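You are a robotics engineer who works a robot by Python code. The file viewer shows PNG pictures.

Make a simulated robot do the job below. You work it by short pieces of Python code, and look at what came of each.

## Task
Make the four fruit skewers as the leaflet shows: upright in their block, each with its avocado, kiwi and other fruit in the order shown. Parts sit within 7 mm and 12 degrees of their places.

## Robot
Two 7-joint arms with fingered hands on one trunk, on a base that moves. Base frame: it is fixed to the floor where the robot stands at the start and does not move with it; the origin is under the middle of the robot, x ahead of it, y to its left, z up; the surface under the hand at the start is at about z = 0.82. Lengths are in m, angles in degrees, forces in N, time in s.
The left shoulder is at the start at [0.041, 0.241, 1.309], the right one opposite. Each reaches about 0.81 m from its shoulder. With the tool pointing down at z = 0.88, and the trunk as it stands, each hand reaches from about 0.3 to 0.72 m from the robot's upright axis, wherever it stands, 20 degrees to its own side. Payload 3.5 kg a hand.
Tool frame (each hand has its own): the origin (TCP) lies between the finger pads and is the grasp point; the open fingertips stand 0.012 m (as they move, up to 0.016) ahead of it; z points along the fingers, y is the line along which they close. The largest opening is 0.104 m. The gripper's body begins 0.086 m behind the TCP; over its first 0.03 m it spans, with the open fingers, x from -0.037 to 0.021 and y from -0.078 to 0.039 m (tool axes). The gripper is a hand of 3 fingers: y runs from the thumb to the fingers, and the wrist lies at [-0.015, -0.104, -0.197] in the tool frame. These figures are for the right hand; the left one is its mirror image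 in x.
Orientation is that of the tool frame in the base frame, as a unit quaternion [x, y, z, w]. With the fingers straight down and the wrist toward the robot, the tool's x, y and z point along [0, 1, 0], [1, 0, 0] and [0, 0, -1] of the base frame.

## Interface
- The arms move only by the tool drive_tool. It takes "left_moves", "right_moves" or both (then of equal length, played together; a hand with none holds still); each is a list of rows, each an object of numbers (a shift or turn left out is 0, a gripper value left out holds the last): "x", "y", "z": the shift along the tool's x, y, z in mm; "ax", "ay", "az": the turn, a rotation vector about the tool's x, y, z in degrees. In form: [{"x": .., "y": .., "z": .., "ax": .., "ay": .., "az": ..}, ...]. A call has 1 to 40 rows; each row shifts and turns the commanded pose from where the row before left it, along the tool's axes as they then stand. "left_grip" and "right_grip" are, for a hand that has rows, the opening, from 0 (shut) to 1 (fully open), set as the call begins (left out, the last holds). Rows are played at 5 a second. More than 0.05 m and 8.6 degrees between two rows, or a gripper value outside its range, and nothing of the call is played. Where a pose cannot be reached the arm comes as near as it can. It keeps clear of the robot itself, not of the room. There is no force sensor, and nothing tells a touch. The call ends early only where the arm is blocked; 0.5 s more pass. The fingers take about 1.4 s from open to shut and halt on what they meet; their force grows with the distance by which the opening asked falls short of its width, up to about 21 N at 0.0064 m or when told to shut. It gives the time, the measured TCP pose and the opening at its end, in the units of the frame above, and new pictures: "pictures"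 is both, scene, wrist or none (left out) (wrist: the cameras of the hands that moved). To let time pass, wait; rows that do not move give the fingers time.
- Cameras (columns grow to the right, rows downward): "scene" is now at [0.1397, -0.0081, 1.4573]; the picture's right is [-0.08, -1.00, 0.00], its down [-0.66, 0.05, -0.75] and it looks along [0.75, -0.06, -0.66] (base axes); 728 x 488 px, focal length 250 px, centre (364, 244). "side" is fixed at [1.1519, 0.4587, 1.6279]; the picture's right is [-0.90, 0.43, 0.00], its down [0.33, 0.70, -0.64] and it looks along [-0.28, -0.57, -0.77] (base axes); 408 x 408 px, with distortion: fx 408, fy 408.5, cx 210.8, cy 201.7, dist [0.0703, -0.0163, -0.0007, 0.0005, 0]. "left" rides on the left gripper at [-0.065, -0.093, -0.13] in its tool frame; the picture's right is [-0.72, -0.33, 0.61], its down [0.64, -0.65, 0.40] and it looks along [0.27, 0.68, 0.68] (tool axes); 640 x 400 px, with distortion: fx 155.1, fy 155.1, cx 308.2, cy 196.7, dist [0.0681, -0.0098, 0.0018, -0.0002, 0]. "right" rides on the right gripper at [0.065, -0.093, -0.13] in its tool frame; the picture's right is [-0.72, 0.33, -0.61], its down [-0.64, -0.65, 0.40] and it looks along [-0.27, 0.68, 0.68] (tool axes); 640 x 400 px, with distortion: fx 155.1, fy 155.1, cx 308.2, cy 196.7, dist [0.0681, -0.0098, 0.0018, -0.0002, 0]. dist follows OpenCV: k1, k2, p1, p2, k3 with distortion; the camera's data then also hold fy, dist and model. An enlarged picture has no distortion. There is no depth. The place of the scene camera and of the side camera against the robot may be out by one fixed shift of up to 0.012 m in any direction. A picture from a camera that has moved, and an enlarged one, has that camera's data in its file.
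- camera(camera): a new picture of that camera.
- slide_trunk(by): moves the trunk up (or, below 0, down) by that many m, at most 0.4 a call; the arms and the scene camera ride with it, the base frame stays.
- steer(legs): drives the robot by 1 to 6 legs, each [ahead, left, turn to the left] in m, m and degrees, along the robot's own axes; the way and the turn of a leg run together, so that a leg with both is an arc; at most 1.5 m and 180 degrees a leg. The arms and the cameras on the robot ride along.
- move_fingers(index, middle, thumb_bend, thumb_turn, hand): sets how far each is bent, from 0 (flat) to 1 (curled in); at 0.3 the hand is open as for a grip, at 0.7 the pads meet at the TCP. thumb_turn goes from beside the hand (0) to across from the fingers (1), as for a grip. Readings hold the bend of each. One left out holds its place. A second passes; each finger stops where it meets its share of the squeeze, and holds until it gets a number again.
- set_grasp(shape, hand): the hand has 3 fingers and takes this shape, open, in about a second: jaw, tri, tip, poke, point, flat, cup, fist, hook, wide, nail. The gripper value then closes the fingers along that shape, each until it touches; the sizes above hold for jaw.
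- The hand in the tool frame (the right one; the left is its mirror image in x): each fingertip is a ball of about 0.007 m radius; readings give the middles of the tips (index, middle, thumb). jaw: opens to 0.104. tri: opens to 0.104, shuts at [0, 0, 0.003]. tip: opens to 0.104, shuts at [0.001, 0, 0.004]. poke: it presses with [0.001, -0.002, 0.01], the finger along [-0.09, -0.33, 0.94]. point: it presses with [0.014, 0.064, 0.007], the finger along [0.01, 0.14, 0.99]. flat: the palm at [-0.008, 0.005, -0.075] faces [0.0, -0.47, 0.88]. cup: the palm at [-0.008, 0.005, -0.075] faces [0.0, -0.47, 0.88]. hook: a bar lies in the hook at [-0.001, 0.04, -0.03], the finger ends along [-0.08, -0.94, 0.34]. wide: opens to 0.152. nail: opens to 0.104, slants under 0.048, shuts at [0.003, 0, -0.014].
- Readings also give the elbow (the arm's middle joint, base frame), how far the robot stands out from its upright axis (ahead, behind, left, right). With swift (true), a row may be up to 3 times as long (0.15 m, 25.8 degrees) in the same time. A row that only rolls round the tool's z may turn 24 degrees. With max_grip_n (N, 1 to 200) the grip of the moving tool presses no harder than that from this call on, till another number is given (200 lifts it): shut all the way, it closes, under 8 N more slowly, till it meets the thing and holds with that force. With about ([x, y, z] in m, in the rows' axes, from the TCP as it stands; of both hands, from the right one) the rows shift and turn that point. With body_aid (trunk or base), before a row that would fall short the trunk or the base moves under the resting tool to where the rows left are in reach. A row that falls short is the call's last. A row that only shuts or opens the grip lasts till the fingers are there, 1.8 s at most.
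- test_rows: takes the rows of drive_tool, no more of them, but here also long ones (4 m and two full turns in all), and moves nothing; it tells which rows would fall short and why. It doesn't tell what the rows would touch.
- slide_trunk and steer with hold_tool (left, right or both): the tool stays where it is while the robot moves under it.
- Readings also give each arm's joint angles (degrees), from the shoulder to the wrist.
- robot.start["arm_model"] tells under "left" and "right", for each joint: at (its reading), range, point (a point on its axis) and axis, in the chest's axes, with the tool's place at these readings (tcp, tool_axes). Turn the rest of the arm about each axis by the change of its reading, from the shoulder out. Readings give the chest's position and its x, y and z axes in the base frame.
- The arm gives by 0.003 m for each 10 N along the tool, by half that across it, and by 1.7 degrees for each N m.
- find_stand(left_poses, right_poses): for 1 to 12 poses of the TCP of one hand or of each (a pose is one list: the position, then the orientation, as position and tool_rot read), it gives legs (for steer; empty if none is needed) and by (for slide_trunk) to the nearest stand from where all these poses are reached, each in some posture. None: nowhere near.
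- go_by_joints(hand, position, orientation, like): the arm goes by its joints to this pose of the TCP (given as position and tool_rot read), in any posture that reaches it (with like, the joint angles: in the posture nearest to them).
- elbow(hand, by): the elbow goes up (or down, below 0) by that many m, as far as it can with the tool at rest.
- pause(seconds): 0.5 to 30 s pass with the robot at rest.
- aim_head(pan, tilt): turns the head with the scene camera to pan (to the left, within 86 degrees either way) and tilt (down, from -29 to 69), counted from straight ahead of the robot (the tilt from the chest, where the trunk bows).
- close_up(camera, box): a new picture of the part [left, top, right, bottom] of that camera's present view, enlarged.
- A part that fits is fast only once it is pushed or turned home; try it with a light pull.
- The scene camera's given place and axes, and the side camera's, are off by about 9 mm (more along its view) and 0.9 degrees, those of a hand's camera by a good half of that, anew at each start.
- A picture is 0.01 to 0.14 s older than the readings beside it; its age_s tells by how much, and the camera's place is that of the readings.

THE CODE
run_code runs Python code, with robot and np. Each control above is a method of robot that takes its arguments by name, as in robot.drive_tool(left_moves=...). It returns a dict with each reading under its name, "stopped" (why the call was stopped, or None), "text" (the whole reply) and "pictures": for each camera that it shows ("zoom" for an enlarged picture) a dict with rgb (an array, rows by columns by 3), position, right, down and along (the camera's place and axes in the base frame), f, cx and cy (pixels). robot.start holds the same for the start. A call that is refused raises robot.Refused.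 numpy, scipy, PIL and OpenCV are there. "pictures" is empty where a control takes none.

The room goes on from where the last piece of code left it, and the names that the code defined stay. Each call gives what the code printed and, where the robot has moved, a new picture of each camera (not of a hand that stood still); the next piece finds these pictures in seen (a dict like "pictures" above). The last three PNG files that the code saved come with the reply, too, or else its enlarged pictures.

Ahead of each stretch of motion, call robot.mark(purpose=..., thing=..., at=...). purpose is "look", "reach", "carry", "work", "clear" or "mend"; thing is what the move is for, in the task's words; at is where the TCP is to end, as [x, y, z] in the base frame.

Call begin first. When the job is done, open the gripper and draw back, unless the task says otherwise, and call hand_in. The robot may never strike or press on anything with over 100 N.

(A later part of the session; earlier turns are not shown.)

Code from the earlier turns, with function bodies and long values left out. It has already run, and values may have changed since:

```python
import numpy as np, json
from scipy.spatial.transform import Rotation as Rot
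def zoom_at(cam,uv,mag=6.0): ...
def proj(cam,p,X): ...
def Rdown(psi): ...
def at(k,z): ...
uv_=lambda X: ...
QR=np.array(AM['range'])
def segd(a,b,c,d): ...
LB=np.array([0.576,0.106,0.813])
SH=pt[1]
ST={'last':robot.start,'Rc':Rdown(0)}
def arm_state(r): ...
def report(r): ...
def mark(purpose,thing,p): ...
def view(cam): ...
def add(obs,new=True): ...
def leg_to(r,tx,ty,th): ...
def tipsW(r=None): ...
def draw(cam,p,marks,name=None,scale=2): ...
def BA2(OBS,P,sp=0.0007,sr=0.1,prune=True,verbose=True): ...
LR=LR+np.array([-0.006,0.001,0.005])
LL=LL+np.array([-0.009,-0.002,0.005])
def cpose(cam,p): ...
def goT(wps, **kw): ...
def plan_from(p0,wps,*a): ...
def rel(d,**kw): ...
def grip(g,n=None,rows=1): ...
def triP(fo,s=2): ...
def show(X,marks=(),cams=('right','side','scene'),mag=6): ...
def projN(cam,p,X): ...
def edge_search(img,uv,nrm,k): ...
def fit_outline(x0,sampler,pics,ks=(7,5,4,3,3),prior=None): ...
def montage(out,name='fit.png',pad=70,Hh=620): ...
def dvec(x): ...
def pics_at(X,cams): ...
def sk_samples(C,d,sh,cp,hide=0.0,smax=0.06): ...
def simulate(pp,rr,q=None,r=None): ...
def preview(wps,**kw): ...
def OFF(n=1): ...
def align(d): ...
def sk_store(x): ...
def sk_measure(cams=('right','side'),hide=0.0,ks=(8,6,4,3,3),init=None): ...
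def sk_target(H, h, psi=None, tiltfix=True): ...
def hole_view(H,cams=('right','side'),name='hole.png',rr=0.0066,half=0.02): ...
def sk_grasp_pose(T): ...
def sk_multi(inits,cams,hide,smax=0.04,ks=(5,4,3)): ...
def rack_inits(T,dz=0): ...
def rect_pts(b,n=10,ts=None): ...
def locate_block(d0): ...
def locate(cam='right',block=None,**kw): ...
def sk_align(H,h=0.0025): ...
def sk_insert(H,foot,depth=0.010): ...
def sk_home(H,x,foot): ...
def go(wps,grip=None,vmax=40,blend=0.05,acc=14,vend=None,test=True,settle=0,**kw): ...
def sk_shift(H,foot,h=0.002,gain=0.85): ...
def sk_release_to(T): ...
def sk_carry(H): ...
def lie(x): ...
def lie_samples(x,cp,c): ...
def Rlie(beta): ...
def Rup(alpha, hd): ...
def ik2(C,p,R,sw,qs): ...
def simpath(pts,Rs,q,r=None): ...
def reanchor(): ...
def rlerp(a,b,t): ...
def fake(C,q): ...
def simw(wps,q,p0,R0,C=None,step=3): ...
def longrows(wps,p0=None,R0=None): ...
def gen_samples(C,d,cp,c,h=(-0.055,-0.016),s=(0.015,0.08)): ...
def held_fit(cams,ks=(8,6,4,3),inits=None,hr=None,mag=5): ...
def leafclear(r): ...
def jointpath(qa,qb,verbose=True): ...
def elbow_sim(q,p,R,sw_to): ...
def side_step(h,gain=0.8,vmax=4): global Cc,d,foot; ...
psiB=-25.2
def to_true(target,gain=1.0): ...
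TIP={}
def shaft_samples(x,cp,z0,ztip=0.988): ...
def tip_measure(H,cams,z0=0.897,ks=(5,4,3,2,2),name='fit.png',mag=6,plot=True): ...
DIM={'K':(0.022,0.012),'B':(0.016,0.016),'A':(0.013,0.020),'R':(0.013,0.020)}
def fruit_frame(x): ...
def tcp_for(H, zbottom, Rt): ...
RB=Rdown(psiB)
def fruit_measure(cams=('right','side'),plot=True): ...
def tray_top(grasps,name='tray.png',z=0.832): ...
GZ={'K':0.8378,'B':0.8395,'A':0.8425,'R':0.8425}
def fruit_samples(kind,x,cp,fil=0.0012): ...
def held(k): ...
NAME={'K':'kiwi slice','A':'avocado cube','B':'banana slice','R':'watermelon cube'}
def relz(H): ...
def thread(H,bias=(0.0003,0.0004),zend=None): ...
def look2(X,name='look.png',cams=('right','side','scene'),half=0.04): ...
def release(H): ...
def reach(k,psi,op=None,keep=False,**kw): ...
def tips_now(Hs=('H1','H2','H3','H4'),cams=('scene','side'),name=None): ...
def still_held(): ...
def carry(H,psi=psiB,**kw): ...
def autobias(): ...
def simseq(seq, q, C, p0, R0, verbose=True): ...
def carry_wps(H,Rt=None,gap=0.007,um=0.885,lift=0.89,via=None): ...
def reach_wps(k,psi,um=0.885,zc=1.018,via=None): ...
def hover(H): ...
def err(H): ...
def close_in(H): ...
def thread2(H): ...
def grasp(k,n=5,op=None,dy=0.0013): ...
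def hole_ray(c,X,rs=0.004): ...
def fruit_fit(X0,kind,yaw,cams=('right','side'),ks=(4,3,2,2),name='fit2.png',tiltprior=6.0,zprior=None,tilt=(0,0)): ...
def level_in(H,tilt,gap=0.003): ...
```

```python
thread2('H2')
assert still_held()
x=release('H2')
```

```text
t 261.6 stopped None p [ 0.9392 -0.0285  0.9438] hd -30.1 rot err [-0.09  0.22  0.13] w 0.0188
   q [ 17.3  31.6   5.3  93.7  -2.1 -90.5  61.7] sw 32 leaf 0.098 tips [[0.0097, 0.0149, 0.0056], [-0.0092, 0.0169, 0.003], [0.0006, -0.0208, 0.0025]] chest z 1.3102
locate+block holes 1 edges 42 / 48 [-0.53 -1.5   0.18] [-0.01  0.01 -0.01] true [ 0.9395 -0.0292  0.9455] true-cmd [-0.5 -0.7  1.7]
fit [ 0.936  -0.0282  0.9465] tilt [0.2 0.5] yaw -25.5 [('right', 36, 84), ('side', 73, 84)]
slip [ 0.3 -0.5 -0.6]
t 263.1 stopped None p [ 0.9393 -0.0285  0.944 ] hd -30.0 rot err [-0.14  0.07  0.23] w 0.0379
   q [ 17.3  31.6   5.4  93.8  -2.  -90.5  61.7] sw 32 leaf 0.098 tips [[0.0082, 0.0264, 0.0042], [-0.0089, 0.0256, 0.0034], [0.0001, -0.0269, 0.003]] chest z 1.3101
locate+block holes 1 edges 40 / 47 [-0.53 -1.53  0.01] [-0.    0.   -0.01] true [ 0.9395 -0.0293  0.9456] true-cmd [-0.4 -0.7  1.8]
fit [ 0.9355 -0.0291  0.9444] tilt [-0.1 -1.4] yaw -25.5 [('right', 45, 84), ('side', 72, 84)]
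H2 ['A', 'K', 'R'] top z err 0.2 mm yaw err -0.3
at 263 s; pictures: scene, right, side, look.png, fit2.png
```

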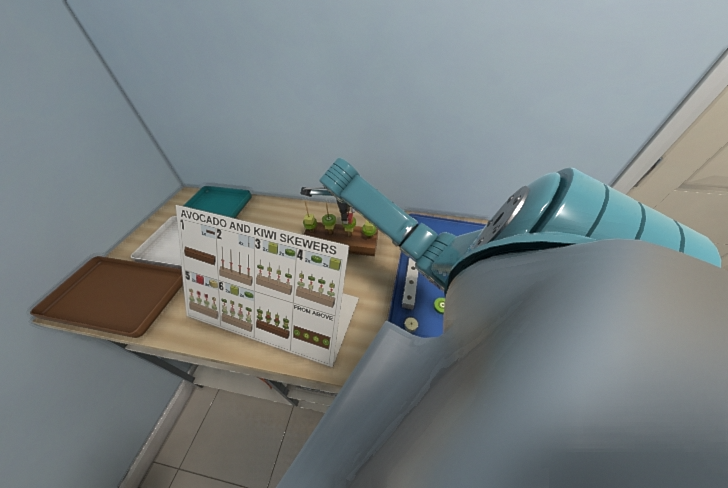

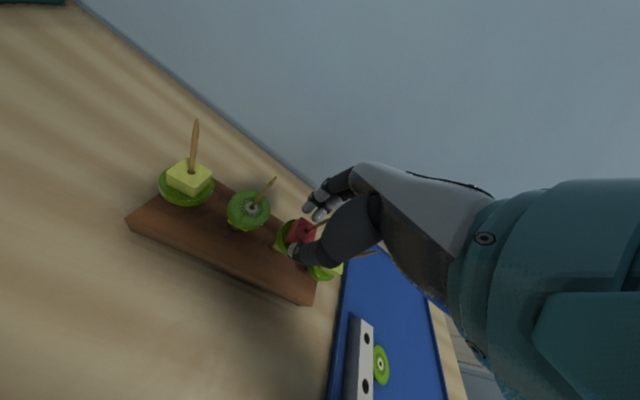

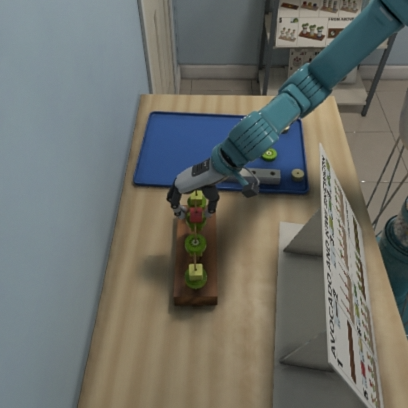

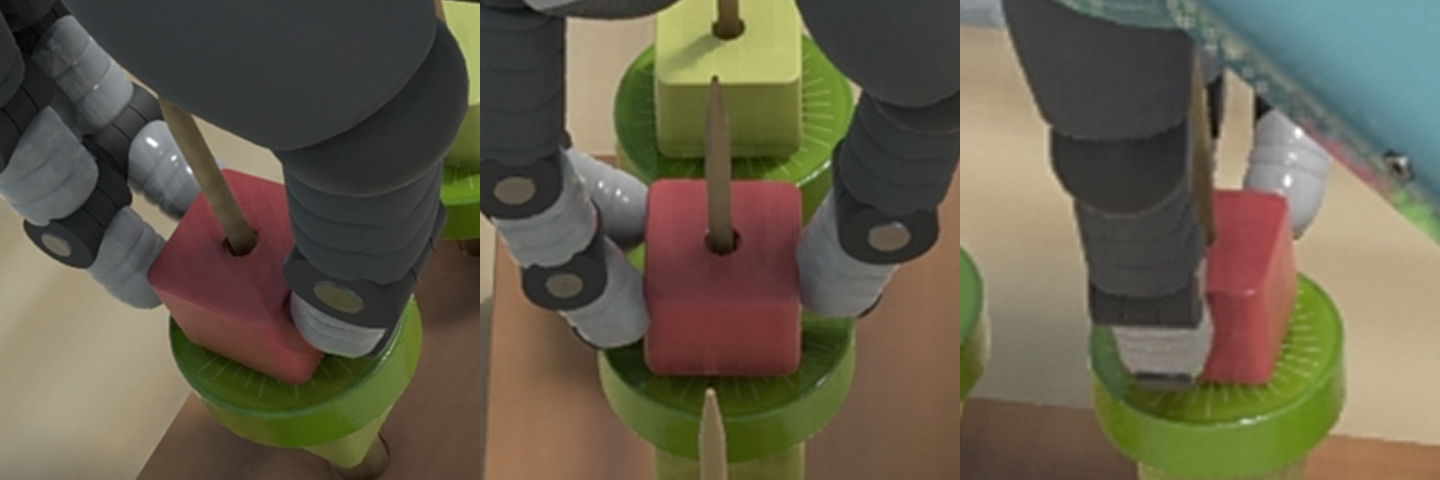

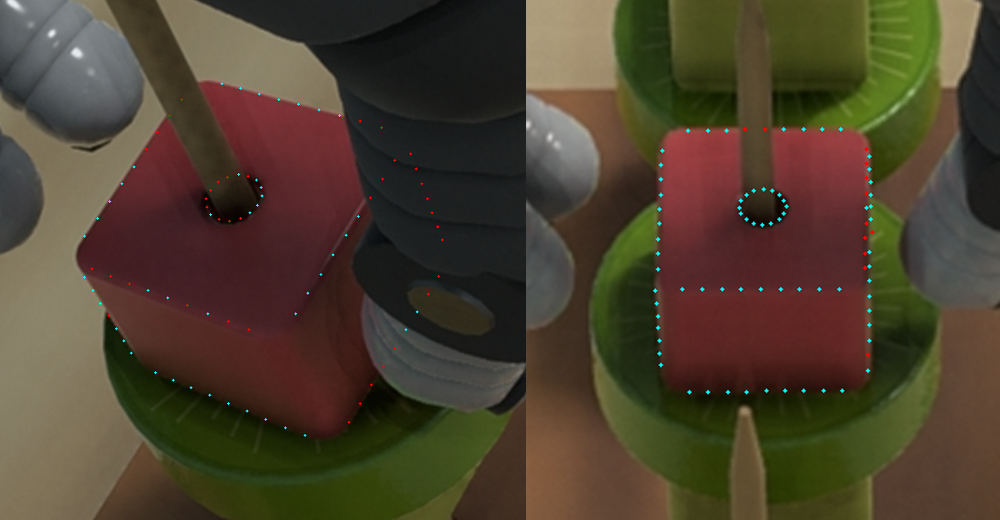

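```python
VIA={'R2':(0.77,0.15,0.94),'B2':(0.74,0.18,0.93),'B1':(0.76,0.15,0.935),'K5':None,'A5':(0.78,0.17,0.94),'A6':(0.77,0.14,0.935),'K6':(0.76,0.17,0.935)}
PSI={'R2':-53.7,'B2':51,'B1':-5,'K5':-32,'A5':-25.1,'A6':-41.1,'K6':-25.2}
def camclear(wps):
    rows,Rn,pp,rr=plan_from(ST['pc'],wps,36,0.05,10,None); m=9
    for p_,R_ in zip(pp,rr):
        c=p_+R_@[0.065,-0.093,-0.13]; w=p_+R_@[-0.015,-0.104,-0.197]
        for a,b in ((c,w),(p_,w)): m=min(m,segd(a,b,LR,LL),segd(a,b,LR,LB))
    return m
def simseq2(seq,q,C,p0,R0):
    sv=dict(ST)
    try:
        ST['pc']=p0.copy(); ST['Rc']=R0
        for s in seq:
            if s[0]=='trunk': C=(C[0]+[0,0,s[1]],C[1]); ST['pc']=ST['pc']+[0,0,s[1]]; continue
            if s[0]=='sw': ST['last']=fake(C,q); q,dz,_=elbow_sim(q,ST['pc'],ST['Rc'],s[1]); print('   elbow dz %.3f'%dz); continue
            k,H,z=s
            for leg in (0,1):
                if leg==0: wps=reach_wps(k,PSI[k],via=VIA[k])
                else: wps=carry_wps(H,RB,via=VIA[k])+[(at(H,z),RB)]
                cc=camclear(wps); o=simw(wps,q,ST['pc'],ST['Rc'],C=C,step=0); Q=np.array([a[0] for a in o]); q=Q[-1]; ST['pc']=wps[-1][0]; ST['Rc']=wps[-1][1]
                m=np.minimum(Q-QR[:,0],QR[:,1]-Q)
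                print('  ',(k,H)[leg],q.round(0),'sw %.0f'%o[-1][1],'maxj2 %.0f'%Q[:,1].max(),'margin %.0f(j%d)'%(m.min(),m.min(0).argmin()+1),'leaf %.3f cam %.3f'%(min(a[2] for a in o),cc),'step %.0f'%np.abs(np.diff(Q,axis=0)).max())
    finally:
        ST.clear(); ST.update(sv)
C,q,el,wr=arm_state(ST['last'])
rest=[('R2','H3',0.944),('B1','H4',0.94),('B2','H1',0.94),('K5','H4',0.955),('A5','H3',0.965),('A6','H2',0.965),('K6','H1',0.955)]
for pre in ([('trunk',0.085)],[('trunk',0.085),('sw',45)]):
    print(pre); simseq2(pre+rest,q,C,ST['pc'],ST['Rc'])
```

```text
[('trunk', 0.085)]
   R2 [-44.  -1.  35. 106. -13. -52.  78.] sw 72 maxj2 33 margin 17(j1) leaf 0.146 cam 0.137 step 7
   H3 [ 28.  27.  -8.  68.  -5. -74.  66.] sw 33 maxj2 38 margin 18(j1) leaf 0.093 cam 0.121 step 8
   B1 [-64.   5.  27. 101.  10.  -8.  35.] sw 120 maxj2 39 margin -6(j1) leaf 0.096 cam 0.121 step 9
   H4 [ 42.  20. -11.  47. -11. -67.  67.] sw 25 maxj2 35 margin -4(j1) leaf 0.094 cam 0.111 step 11
   B2 [-52.  36.   4. 106.  40. -14. -12.] sw 111 maxj2 40 margin 3(j1) leaf 0.096 cam 0.111 step 11
   H1 [  5.  24.  17.  90.  -6. -74.  51.] sw 27 maxj2 37 margin 6(j1) leaf 0.126 cam 0.124 step 10
   K5 [-22.  10.  36.  93.  -4. -50.  49.] sw 41 maxj2 28 margin 25(j6) leaf 0.128 cam 0.138 step 7
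   H4 [ 41.  16.  -1.  51. -19. -69.  61.] sw 15 maxj2 25 margin 23(j6) leaf 0.091 cam 0.111 step 10
   A5 [-38.   3.  40. 101.   6. -38.  37.] sw 63 maxj2 25 margin 24(j1) leaf 0.093 cam 0.111 step 10
   H3 [ 28.  20.   5.  72. -14. -77.  56.] sw 18 maxj2 26 margin 23(j6) leaf 0.083 cam 0.121 step 8
   A6 [-46.  -9.  46. 103.   3. -33.  47.] sw 80 maxj2 25 margin 14(j2) leaf 0.086 cam 0.121 step 7
   H2 [ 16.  24.  10.  85.  -8. -79.  53.] sw 24 maxj2 27 margin 14(j2) leaf 0.105 cam 0.128 step 7
   K6 [-40.  -6.  32. 109.  -9. -40.  47.] sw 59 maxj2 27 margin 17(j2) leaf 0.108 cam 0.122 step 7
   H1 [  4.  26.  17.  93.  -4. -77.  52.] sw 30 maxj2 30 margin 17(j2) leaf 0.134 cam 0.127 step 7
[('trunk', 0.085), ('sw', 45)]
   elbow dz 0.026
   R2 [-50.  10.  25. 106. -14. -55.  94.] sw 89 maxj2 45 margin 10(j1) leaf 0.165 cam 0.137 step 9
   H3 [ 30.  33. -19.  68.   2. -75.  73.] sw 44 maxj2 51 margin 11(j1) leaf 0.108 cam 0.121 step 11
   B1 [-65.   7.  25. 101.  -7.  -8.  54.] sw 123 maxj2 52 margin -9(j1) leaf 0.112 cam 0.121 step 11
   H4 [ 44.  24. -22.  47.  -3. -68.  72.] sw 37 maxj2 48 margin -6(j1) leaf 0.103 cam 0.111 step 11
   B2 [-52.  41.  -0. 106.  19. -11.  13.] sw 119 maxj2 52 margin -2(j1) leaf 0.105 cam 0.111 step 11
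   H1 [  2.  35.   7.  90.   2. -74.  63.] sw 44 maxj2 44 margin 4(j1) leaf 0.139 cam 0.124 step 11
   K5 [-28.  20.  26.  93.  -4. -51.  65.] sw 58 maxj2 40 margin 26(j4) leaf 0.142 cam 0.138 step 8
   H4 [ 42.  21. -13.  51.  -9. -71.  67.] sw 28 maxj2 38 margin 23(j6) leaf 0.100 cam 0.111 step 10
   A5 [-44.  12.  31. 101.   0. -38.  56.] sw 77 maxj2 38 margin 16(j1) leaf 0.102 cam 0.111 step 10
   H3 [ 28.  28.  -7.  72.  -4. -78.  65.] sw 33 maxj2 38 margin 17(j1) leaf 0.102 cam 0.121 step 8
   A6 [-53.  -1.  36. 103.  -6. -33.  68.] sw 94 maxj2 38 margin 6(j1) leaf 0.105 cam 0.121 step 8
   H2 [ 15.  34.  -2.  85.   1. -80.  65.] sw 40 maxj2 41 margin 7(j1) leaf 0.125 cam 0.128 step 9
   K6 [-46.   6.  22. 109. -16. -43.  68.] sw 76 maxj2 41 margin 15(j1) leaf 0.129 cam 0.122 step 9
   H1 [  2.  38.   5.  93.   5. -77.  66.] sw 48 maxj2 43 margin 16(j1) leaf 0.148 cam 0.127 step 9
at 263 s; pictures: none, as the robot has not moved
```

```python
mark('clear','watermelon cube',ST['pc']+[0,0,0.085])
r=robot.slide_trunk(by=0.085); print(r['text'][:300]); report(r)
print(r['chest position'],r['chest axes'],r['robot x, y, heading'])
reanchor()
print(np.degrees(Rot.from_matrix(ST['Rc']@Rdown(-30).T).as_rotvec()))
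```

```text
clock: 264.7
left_position: [0.4559, 0.4787, 1.1479]
left_tool_rot: [0.425, 0.905, -0.001, 0.0]
left_width: 0.1037
left_shape: jaw
left_bend: [0.3, 0.3, 0.3, 0.97]
left_fingertips: [[-0.0061, 0.0582, 0.0025], [0.0107, 0.0595, 0.0034], [-0.0001, -0.0583, 0.0016]]
left_joint angles: [22.1, 10.5, -16.7
t 264.7 stopped None p [ 0.9395 -0.0271  1.027 ] hd -30.0 rot err [-0.09  0.22  0.23] w 0.0378
   q [ 20.6  18.1  17.1  90.3 -15.4 -87.1  47.8] sw 11 leaf 0.115 tips [[0.0082, 0.0264, 0.0042], [-0.0089, 0.0256, 0.0034], [0.0001, -0.0269, 0.003]] chest z 1.3966
[0.2602, 0.0848, 1.3966] [[0.7706, 0.6368, -0.0259], [-0.6371, 0.7708, 0.0001], [0.02, 0.0164, 0.9997]] [0.2544, 0.0775, 39.7]
locate+block holes 1 edges 48 / 56 [-0.43 -0.03  1.6 ] [ 0.01 -0.02 -0.05] true [ 0.94   -0.0288  1.0282] true-cmd [ 0.5 -1.7  1.2]
[ 2.2444 -1.8456  0.0138]
at 265 s; pictures: scene, right, left, side, 2974_zoom.png, 2975_zoom.png, 2976_zoom.png
```

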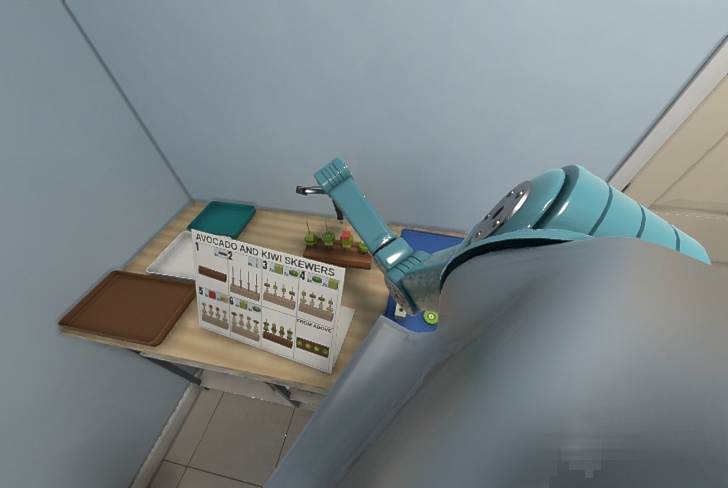

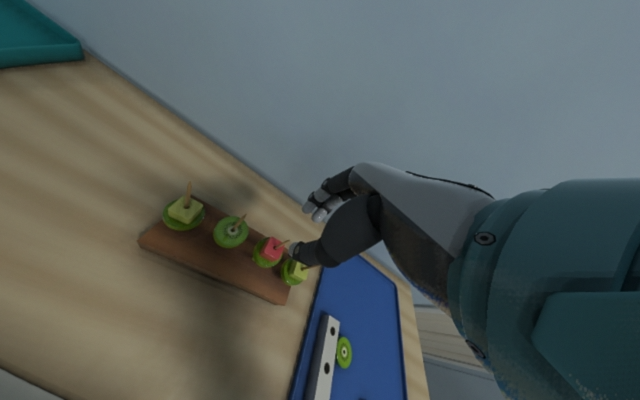

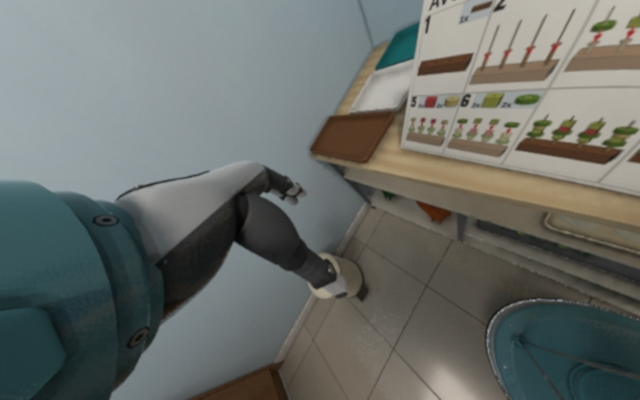

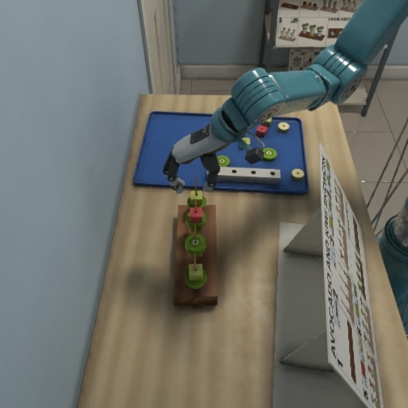

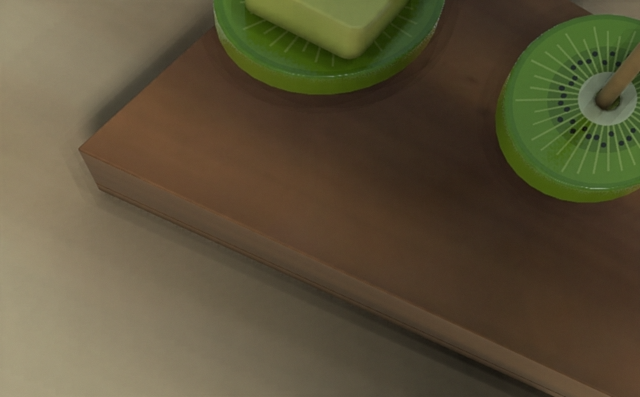

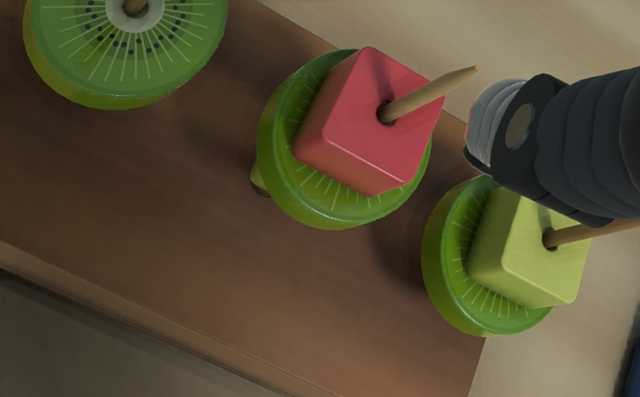

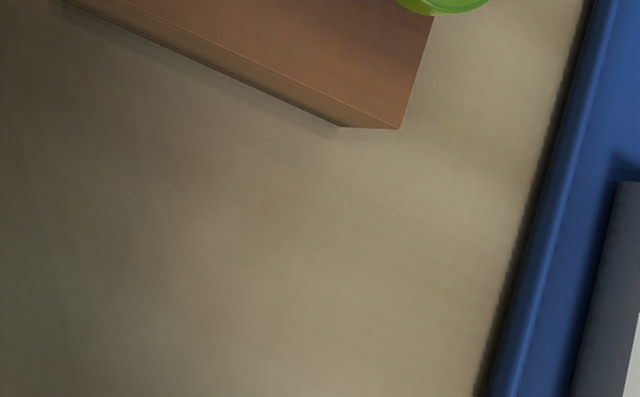

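```python
C,q,el,wr=arm_state(ST['last']); print(uv_(el),uv_(C[0]+C[1]@SH))
for pre in ([],[('sw',40)]):
    print(pre); simseq2(pre+rest,q,C,ST['pc'],ST['Rc'])
```

```text
[0.5558 0.2047 1.1366] [0.4177 0.1311 1.3961]
[]
   R2 [-34. -12.  48. 106. -12. -49.  57.] sw 49 maxj2 19 margin 11(j2) leaf 0.117 cam 0.137 step 6
   H3 [ 29.  17.   7.  63. -18. -71.  56.] sw 14 maxj2 23 margin 11(j2) leaf 0.075 cam 0.121 step 9
   B1 [-61.   0.  31. 101.  32. -12.   8.] sw 110 maxj2 23 margin -1(j1) leaf 0.078 cam 0.121 step 8
   H4 [ 44.  13.   4.  39. -26. -62.  62.] sw 8 maxj2 20 margin -0(j1) leaf 0.095 cam 0.111 step 12
   B2 [-48.  17.  18. 106.  57. -31. -46.] sw 82 maxj2 22 margin 13(j1) leaf 0.096 cam 0.111 step 12
   H1 [ 10.  12.  29.  87. -15. -71.  37.] sw 8 maxj2 17 margin 14(j1) leaf 0.107 cam 0.124 step 8
   K5 [-14.   2.  47.  91.  -6. -49.  32.] sw 21 maxj2 15 margin 25(j2) leaf 0.109 cam 0.138 step 7
   H4 [ 44.  10.  13.  44. -32. -64.  56.] sw -2 maxj2 12 margin 25(j2) leaf 0.096 cam 0.111 step 11
   A5 [-30.  -5.  51. 101.  10. -41.  18.] sw 43 maxj2 12 margin 17(j2) leaf 0.094 cam 0.111 step 10
   H3 [ 30.  10.  18.  68. -26. -72.  46.] sw -0 maxj2 12 margin 17(j2) leaf 0.073 cam 0.121 step 8
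   A6 [-38. -16.  58. 103.  10. -36.  26.] sw 62 maxj2 12 margin 6(j2) leaf 0.076 cam 0.121 step 8
   H2 [ 20.  12.  23.  82. -20. -75.  41.] sw 4 maxj2 14 margin 6(j2) leaf 0.083 cam 0.128 step 7
   K6 [-32. -16.  44. 108.  -3. -39.  26.] sw 38 maxj2 14 margin 7(j2) leaf 0.086 cam 0.122 step 7
   H1 [ 10.  13.  28.  90. -14. -74.  37.] sw 9 maxj2 16 margin 7(j2) leaf 0.113 cam 0.127 step 6
[('sw', 40)]
   elbow dz 0.037
   R2 [-49.   8.  26. 106. -14. -56.  90.] sw 82 maxj2 41 margin 11(j1) leaf 0.160 cam 0.137 step 8
   H3 [ 30.  30. -16.  63.  -1. -73.  70.] sw 40 maxj2 46 margin 13(j1) leaf 0.104 cam 0.121 step 10
   B1 [-65.   7.  25. 101.  -4. -10.  50.] sw 120 maxj2 48 margin -9(j1) leaf 0.107 cam 0.121 step 10
   H4 [ 45.  21. -20.  39.  -7. -64.  71.] sw 32 maxj2 44 margin -6(j1) leaf 0.105 cam 0.111 step 12
   B2 [-52.  40.  -0. 106.  25. -13.   7.] sw 113 maxj2 48 margin -0(j1) leaf 0.108 cam 0.111 step 12
   H1 [  4.  31.   9.  87.  -1. -74.  59.] sw 38 maxj2 43 margin 5(j1) leaf 0.136 cam 0.124 step 10
   K5 [-27.  18.  27.  91.  -5. -51.  61.] sw 51 maxj2 35 margin 26(j6) leaf 0.138 cam 0.138 step 7
   H4 [ 44.  19. -10.  44. -13. -67.  66.] sw 23 maxj2 33 margin 24(j6) leaf 0.105 cam 0.111 step 11
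   A5 [-43.  10.  33. 101.   1. -39.  52.] sw 71 maxj2 34 margin 18(j1) leaf 0.107 cam 0.111 step 10
   H3 [ 29.  25.  -4.  68.  -8. -76.  62.] sw 27 maxj2 34 margin 19(j1) leaf 0.098 cam 0.121 step 8
   A6 [-52.  -3.  38. 103.  -5. -35.  63.] sw 88 maxj2 34 margin 7(j1) leaf 0.101 cam 0.121 step 8
   H2 [ 16.  30.   0.  82.  -3. -79.  61.] sw 34 maxj2 36 margin 9(j1) leaf 0.120 cam 0.128 step 8
   K6 [-45.   4.  24. 108. -15. -43.  63.] sw 67 maxj2 36 margin 17(j1) leaf 0.123 cam 0.122 step 8
   H1 [  3.  34.   7.  90.   2. -76.  61.] sw 41 maxj2 38 margin 17(j1) leaf 0.144 cam 0.127 step 8
at 265 s; pictures: none, as the robot has not moved
```

```python
mark('reach','watermelon cube',at('R2',GZ['R']))
r=robot.elbow(hand='right',by=0.036); report(r)
_rw=reach_wps
def reach_wps(k,psi,**kw):
    w=_rw(k,psi,**kw)
    return w[1:] if ST['pc'][2]>1.015 else w
reach('R2',PSI['R2'],via=VIA['R2'])
grasp('R2',dy=0.001)
```

```text
t 265.8 stopped None p [ 0.9397 -0.0272  1.0272] hd -30.1 rot err [-0.07 -0.08 -0.11] w 0.0378
   q [ 17.8  35.3  -0.6  90.4   1.3 -89.4  66.4] sw 37 leaf 0.153 tips [[0.0082, 0.0264, 0.0042], [-0.0089, 0.0256, 0.0034], [0.0001, -0.0269, 0.003]] chest z 1.3968
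end q [-48.   6.  28. 106. -14. -55.  87.] sw 78 min leaf 0.156 limit margin 12
t 269.2 stopped None p [ 0.6036 -0.2947  0.8729] hd -53.8 rot err [ 0.22 -0.29 -0.08] w 0.0378
   q [-52.2   5.9  29.2 114.  -11.6 -59.   86.5] sw 80 leaf 0.293 tips [[0.0082, 0.0264, 0.0042], [-0.0089, 0.0256, 0.0034], [0.0001, -0.0269, 0.003]] chest z 1.396
locate right 5 [-0.01 -0.54  0.18] [-0.01  0.04  0.04] max 0.18
   true [ 0.605  -0.2958  0.875 ] true-cmd [-0.7  2.   2.8] rot [ 0.13 -0.33 -0.12]
R2 seen by side at [0.1 0.2 0. ] [0.39 0.84]
t 270.3 stopped None p [ 0.6055 -0.2965  0.8415] hd -53.7 rot err [ 0.07 -0.22 -0.05] w 0.0378
   q [-48.2   5.7  28.3 106.  -14.3 -54.5  87.4] sw 78 leaf 0.295 tips [[0.0082, 0.0264, 0.0042], [-0.0089, 0.0256, 0.0034], [0.0001, -0.0269, 0.003]] chest z 1.396
t 271.6 stopped None p [ 0.6053 -0.2964  0.8416] hd -53.7 rot err [ 0.18 -0.18 -0.05] w 0.0215
   q [-48.3   5.6  28.3 106.1 -14.3 -54.5  87.4] sw 78 leaf 0.296 tips [[0.0099, 0.0185, 0.0038], [-0.0088, 0.0181, 0.0035], [0.0, -0.0187, 0.0032]] chest z 1.396
locate right 4 [ 0.06 -0.68  0.49] [-0.03  0.04  0.06] max 0.19
   true [ 0.6068 -0.2984  0.8427] true-cmd [-0.   1.5  2.4] rot [ 0.11 -0.29 -0.1 ]
hole [ 0.606  -0.2975  0.8448] moved [0.  0.3 0. ] (np.float64(0.3001044851791236), np.float64(0.6798461405168452))
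fit [ 0.6062 -0.2976  0.8451] tilt [1.4 1. ] yaw -54.7 [('right', 30, 84), ('side', 76, 84)]
in tool [-0.1 -1.2 -2.1] dyaw -0.9
at 272 s; pictures: scene, right, side, fit2.png
```

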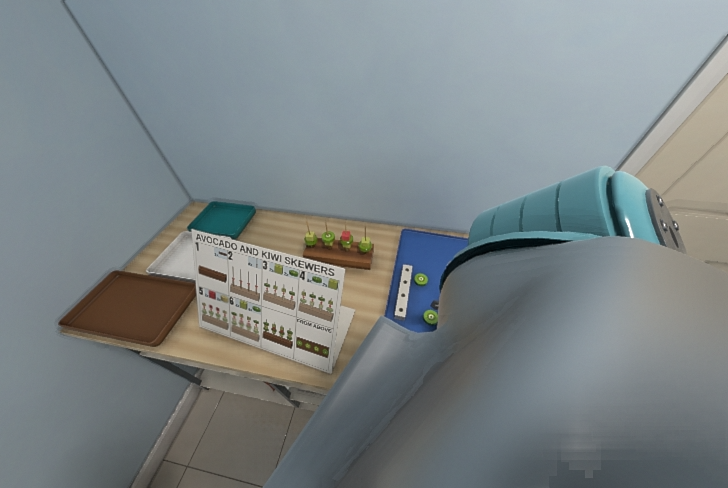

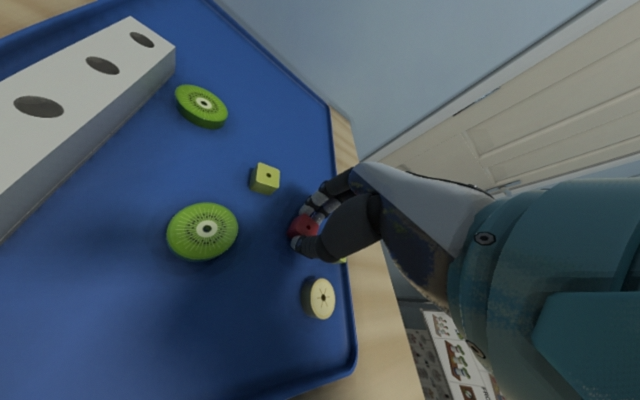

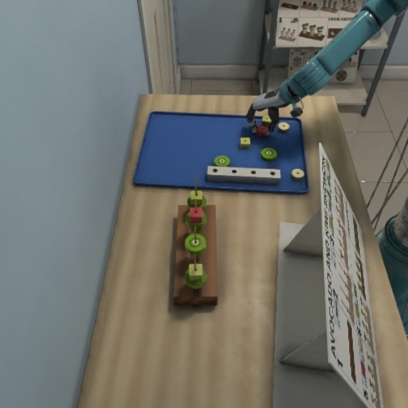

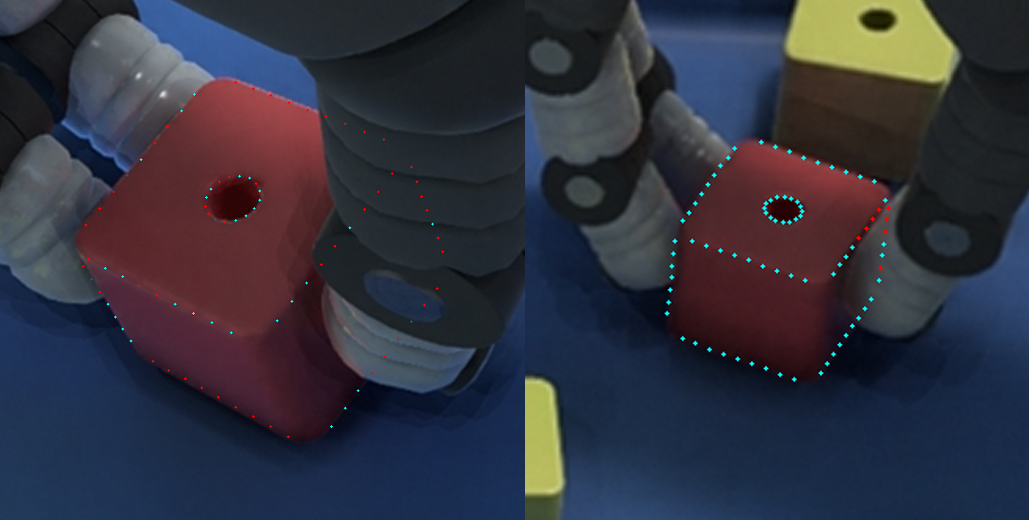

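```python
TIP0={h:t.copy() for h,t in TIP.items()}
def tips_check():
    tips_now(); D={h:(TIP[h]-TIP0[h])[:2] for h in TIP}; m=np.median(list(D.values()),axis=0)
    for h in TIP: TIP[h]=np.r_[TIP0[h][:2]+D[h]-m,0.988]
    print('common shift',(m*1000).round(1),'each',{h:((D[h]-m)*1000).round(1) for h in D})
tips_check()
carry('H3',psiB-ST['dyaw'],via=VIA['R2'])
```

```text
H1 tip [ 0.9083 -0.0877  0.988 ] off hole [-0.3 -0.2] [('scene', 52, 52), ('side', 52, 52)]
H2 tip [ 0.9359 -0.0296  0.988 ] off hole [0.1 0.1] [('scene', 52, 52), ('side', 52, 52)]
H3 tip [0.9626 0.0282 0.988 ] off hole [-0.4  0. ] [('scene', 52, 52), ('side', 47, 52)]
H4 tip [0.9898 0.0862 0.988 ] off hole [-0.4  0.2] [('scene', 52, 52), ('side', 47, 52)]
common shift [-0.1 -0.2] each {'H1': array([-0. , -0.1]), 'H2': array([0.1, 0.2]), 'H3': array([0., 0.]), 'H4': array([-0., -0.])}
end q [ 29.  29. -14.  64.  -2. -72.  68.] sw 38 min leaf 0.101 limit margin 14
t 275.6 stopped None p [0.9619 0.0307 1.0138] hd -24.5 rot err [ 0.28 -0.23 -0.18] w 0.021
   q [ 29.9  32.4 -11.5  76.6   1.1 -84.9  64.6] sw 37 leaf 0.135 tips [[0.0099, 0.0185, 0.0038], [-0.0088, 0.0181, 0.0035], [0.0, -0.0187, 0.0032]] chest z 1.3959
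locate+block holes 1 edges 57 / 67 [-0.85 -1.49  0.15] [-0.06  0.02  0.03] true [0.9622 0.0301 1.0161] true-cmd [-1.4  1.8  2.8]
{'right': (np.float64(0.44), np.float64(0.83)), 'side': (np.float64(0.57), np.float64(0.95))}
hole [0.9611 0.0301 1.011 ] [0.03, 0.03] in tool [-0.4  -1.03  5.13] was [-0.11 -1.21 -2.14]
fit [0.9612 0.0302 1.0112] tilt [0.4 2.2] yaw -24.9 [('right', 33, 84), ('side', 64, 84)]
underside hole [0.961  0.0288 0.9902] tip-bot [ 1.7 -0.5 -2.2] tip-top [ 1.6 -1.8]
at 276 s; pictures: scene, right, side, fit2.png
```

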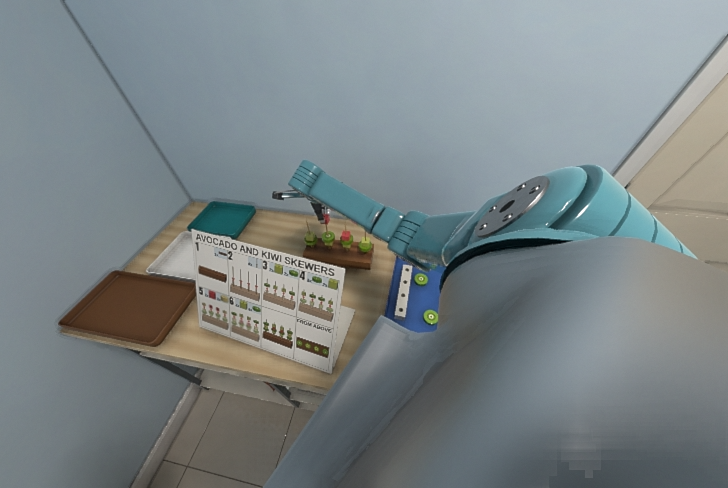

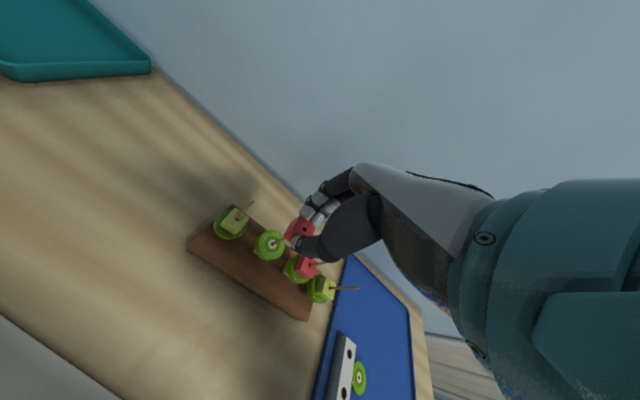

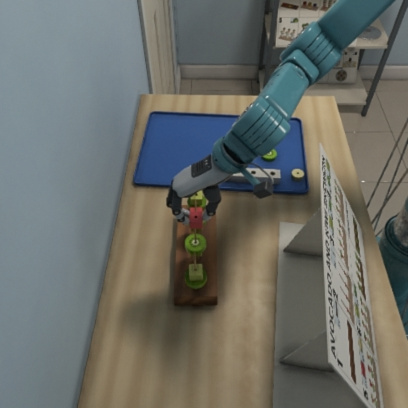

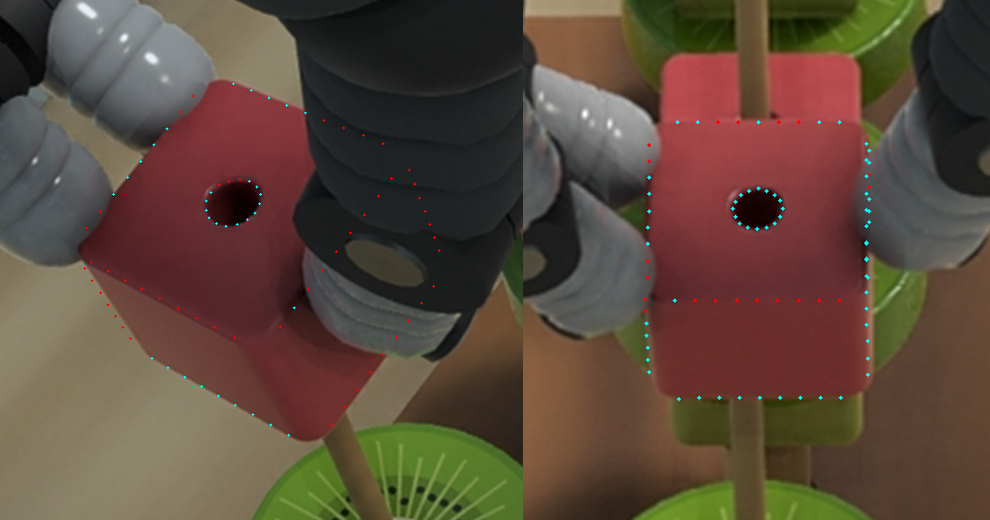

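```python
locate('scene',verbose=False)
for t0 in ((0,0),(2,2),(0,4)):
    x=fruit_fit(ST['top']+[0,0,0.0004],'R',-24.9,cams=('right','side','scene'),tilt=t0,ks=(5,4,3,2,2))
print(ST['last']['clock'])
```

```text
fit [0.9612 0.0305 1.0115] tilt [0.9 2.3] yaw -25.2 [('right', 34, 84), ('side', 60, 84), ('scene', 62, 84)]
fit [0.9612 0.0305 1.0116] tilt [2.4 1.8] yaw -25.6 [('right', 40, 84), ('side', 62, 84), ('scene', 62, 84)]
fit [0.9612 0.0305 1.0116] tilt [1.9 2. ] yaw -25.5 [('right', 37, 84), ('side', 56, 75), ('scene', 62, 84)]
275.6
at 276 s; pictures: fit2.png
```

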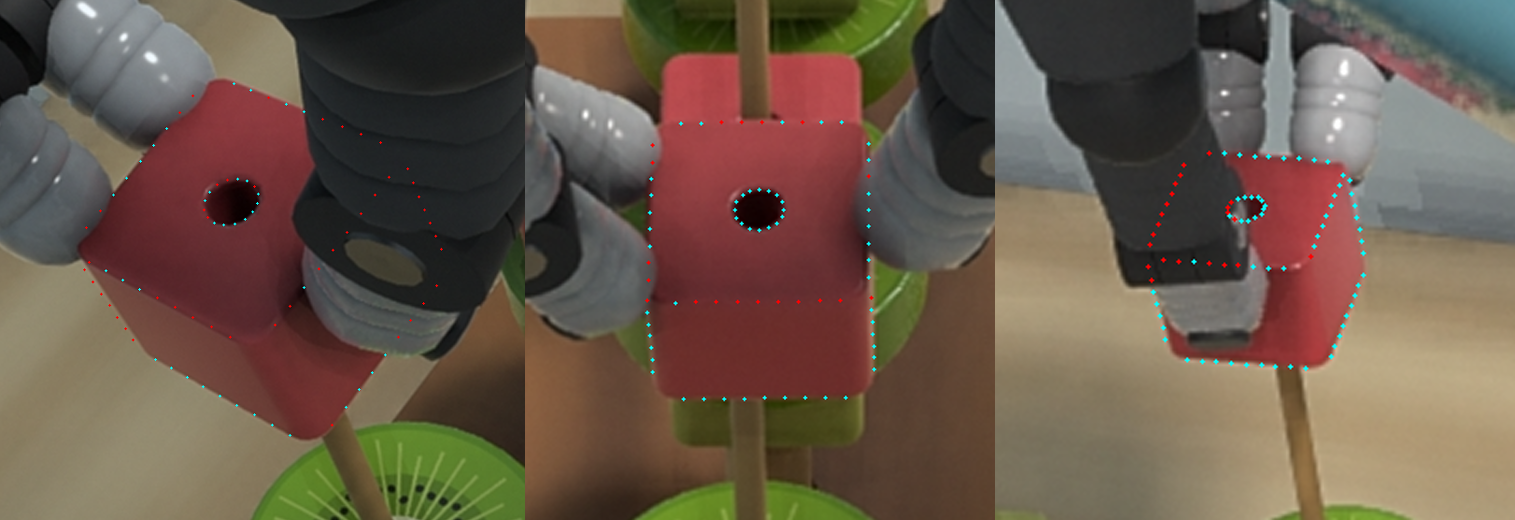

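```python
def rows_world(vs):
    rows=[]
    for v in vs:
        l=ST['Rc'].T@np.array(v)*1000; rows.append(dict(x=round(float(l[0]),3),y=round(float(l[1]),3),z=round(float(l[2]),3)))
    return rows,np.sum(vs,axis=0)
rows,tot=rows_world([(0.0018,-0.0009,0),(0.0001,0,-0.002),(0,0,-0.005),(0,-0.0003,-0.006),(0,-0.0002,-0.005)])
mark('work','watermelon cube',at('H3',0.95))
r=robot.drive_tool(right_moves=rows); ST['pc']=ST['pc']+tot; report(r)
p,R=locate(); look2(p+R@ST['hole']); print(still_held())
```

```text
t 277.0 stopped None p [0.9648 0.0288 0.9963] hd -24.5 rot err [ 0.28 -0.23 -0.18] w 0.021
   q [ 29.5  31.7 -11.7  73.4   0.4 -81.4  65.2] sw 37 leaf 0.127 tips [[0.0099, 0.0185, 0.0038], [-0.0088, 0.0181, 0.0035], [0.0, -0.0187, 0.0032]] chest z 1.3959
locate+block holes 1 edges 51 / 65 [-0.6  -0.41 -0.12] [ 0.01 -0.01  0.01] true [0.965  0.0276 0.9973] true-cmd [-0.5  0.7  2. ]
fit [0.9638 0.028  0.9928] tilt [2.  1.3] yaw -25.8 [('right', 37, 84), ('side', 61, 84)]
slip [ 0.2 -0.2 -0.7]
True
at 277 s; pictures: scene, right, side, look.png
```

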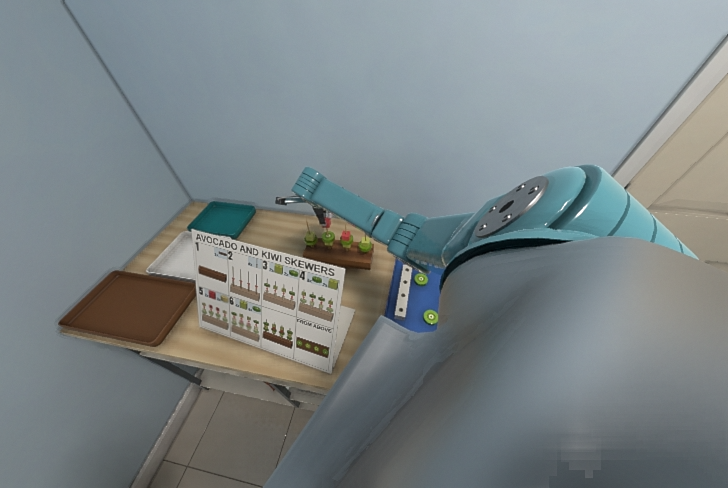

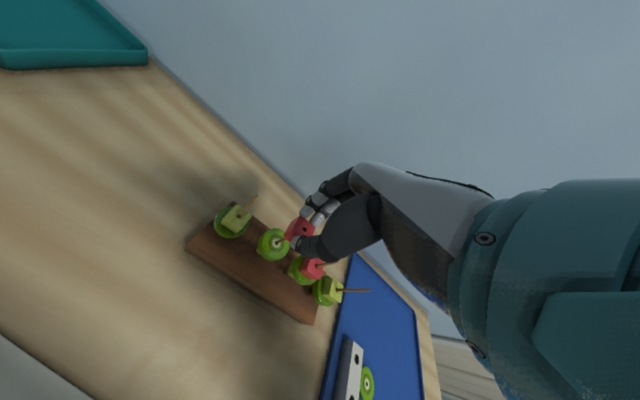

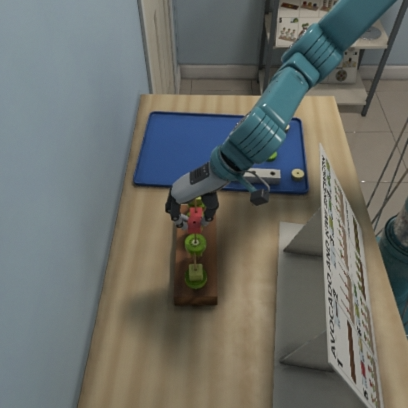

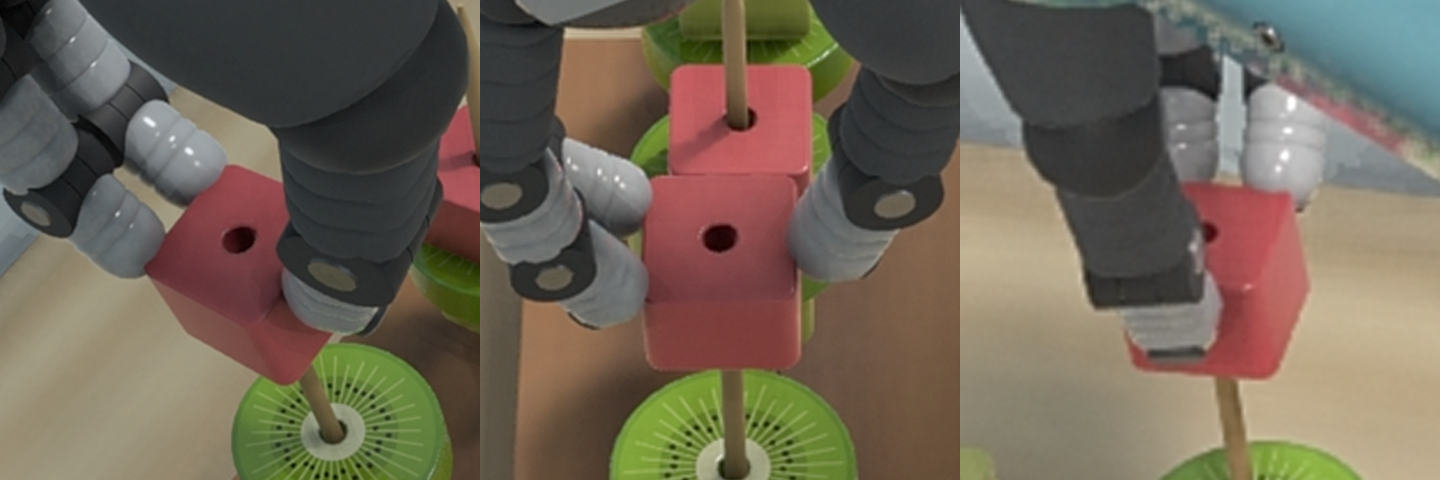

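```python
D=ST['true'][0][2]-relz('H3'); print(D)
go([(ST['pc']+[-0.0002,0.0003,-D],ST['Rc'])],vmax=14,acc=8)
p,R=locate(); ok=still_held(); look2(p+R@ST['hole'])
x=release('H3')
```

```text
0.04678223445384244
t 278.2 stopped None p [0.9649 0.0261 0.9504] hd -24.5 rot err [ 0.28 -0.23 -0.18] w 0.021
   q [ 29.1  30.3 -14.3  65.4  -0.6 -73.4  68.5] sw 39 leaf 0.107 tips [[0.0099, 0.0185, 0.0038], [-0.0088, 0.0181, 0.0035], [0.0, -0.0187, 0.0032]] chest z 1.3961
locate+block holes 0 edges 46 / 53 [-0.74 -1.25  0.23] [-0.   -0.01 -0.  ] true [0.9649 0.0259 0.952 ] true-cmd [-0.4 -1.3  3.4]
fit [0.9636 0.0259 0.9472] tilt [-0.1  0.8] yaw -24.6 [('right', 32, 84), ('side', 58, 84)]
slip [-0.2 -0.2 -0.4]
t 279.6 stopped None p [0.9648 0.026  0.9507] hd -24.5 rot err [ 0.28 -0.23 -0.18] w 0.0349
   q [ 29.1  30.3 -14.3  65.5  -0.6 -73.4  68.5] sw 39 leaf 0.107 tips [[0.0088, 0.0253, 0.0038], [-0.0088, 0.0259, 0.0048], [0.0001, -0.0268, 0.0027]] chest z 1.3961
locate+block holes 0 edges 41 / 50 [-0.61 -1.25  0.06] [ 0.   -0.01 -0.01] true [0.9649 0.0259 0.9522] true-cmd [-0.4 -1.3  3.6]
fit [0.9628 0.027  0.9446] tilt [-0.  -1.8] yaw -26.4 [('right', 45, 84), ('side', 71, 84)]
H3 ['A', 'K', 'R'] top z err 0.4 mm yaw err -1.2
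at 280 s; pictures: scene, right, side, look.png, fit2.png
```

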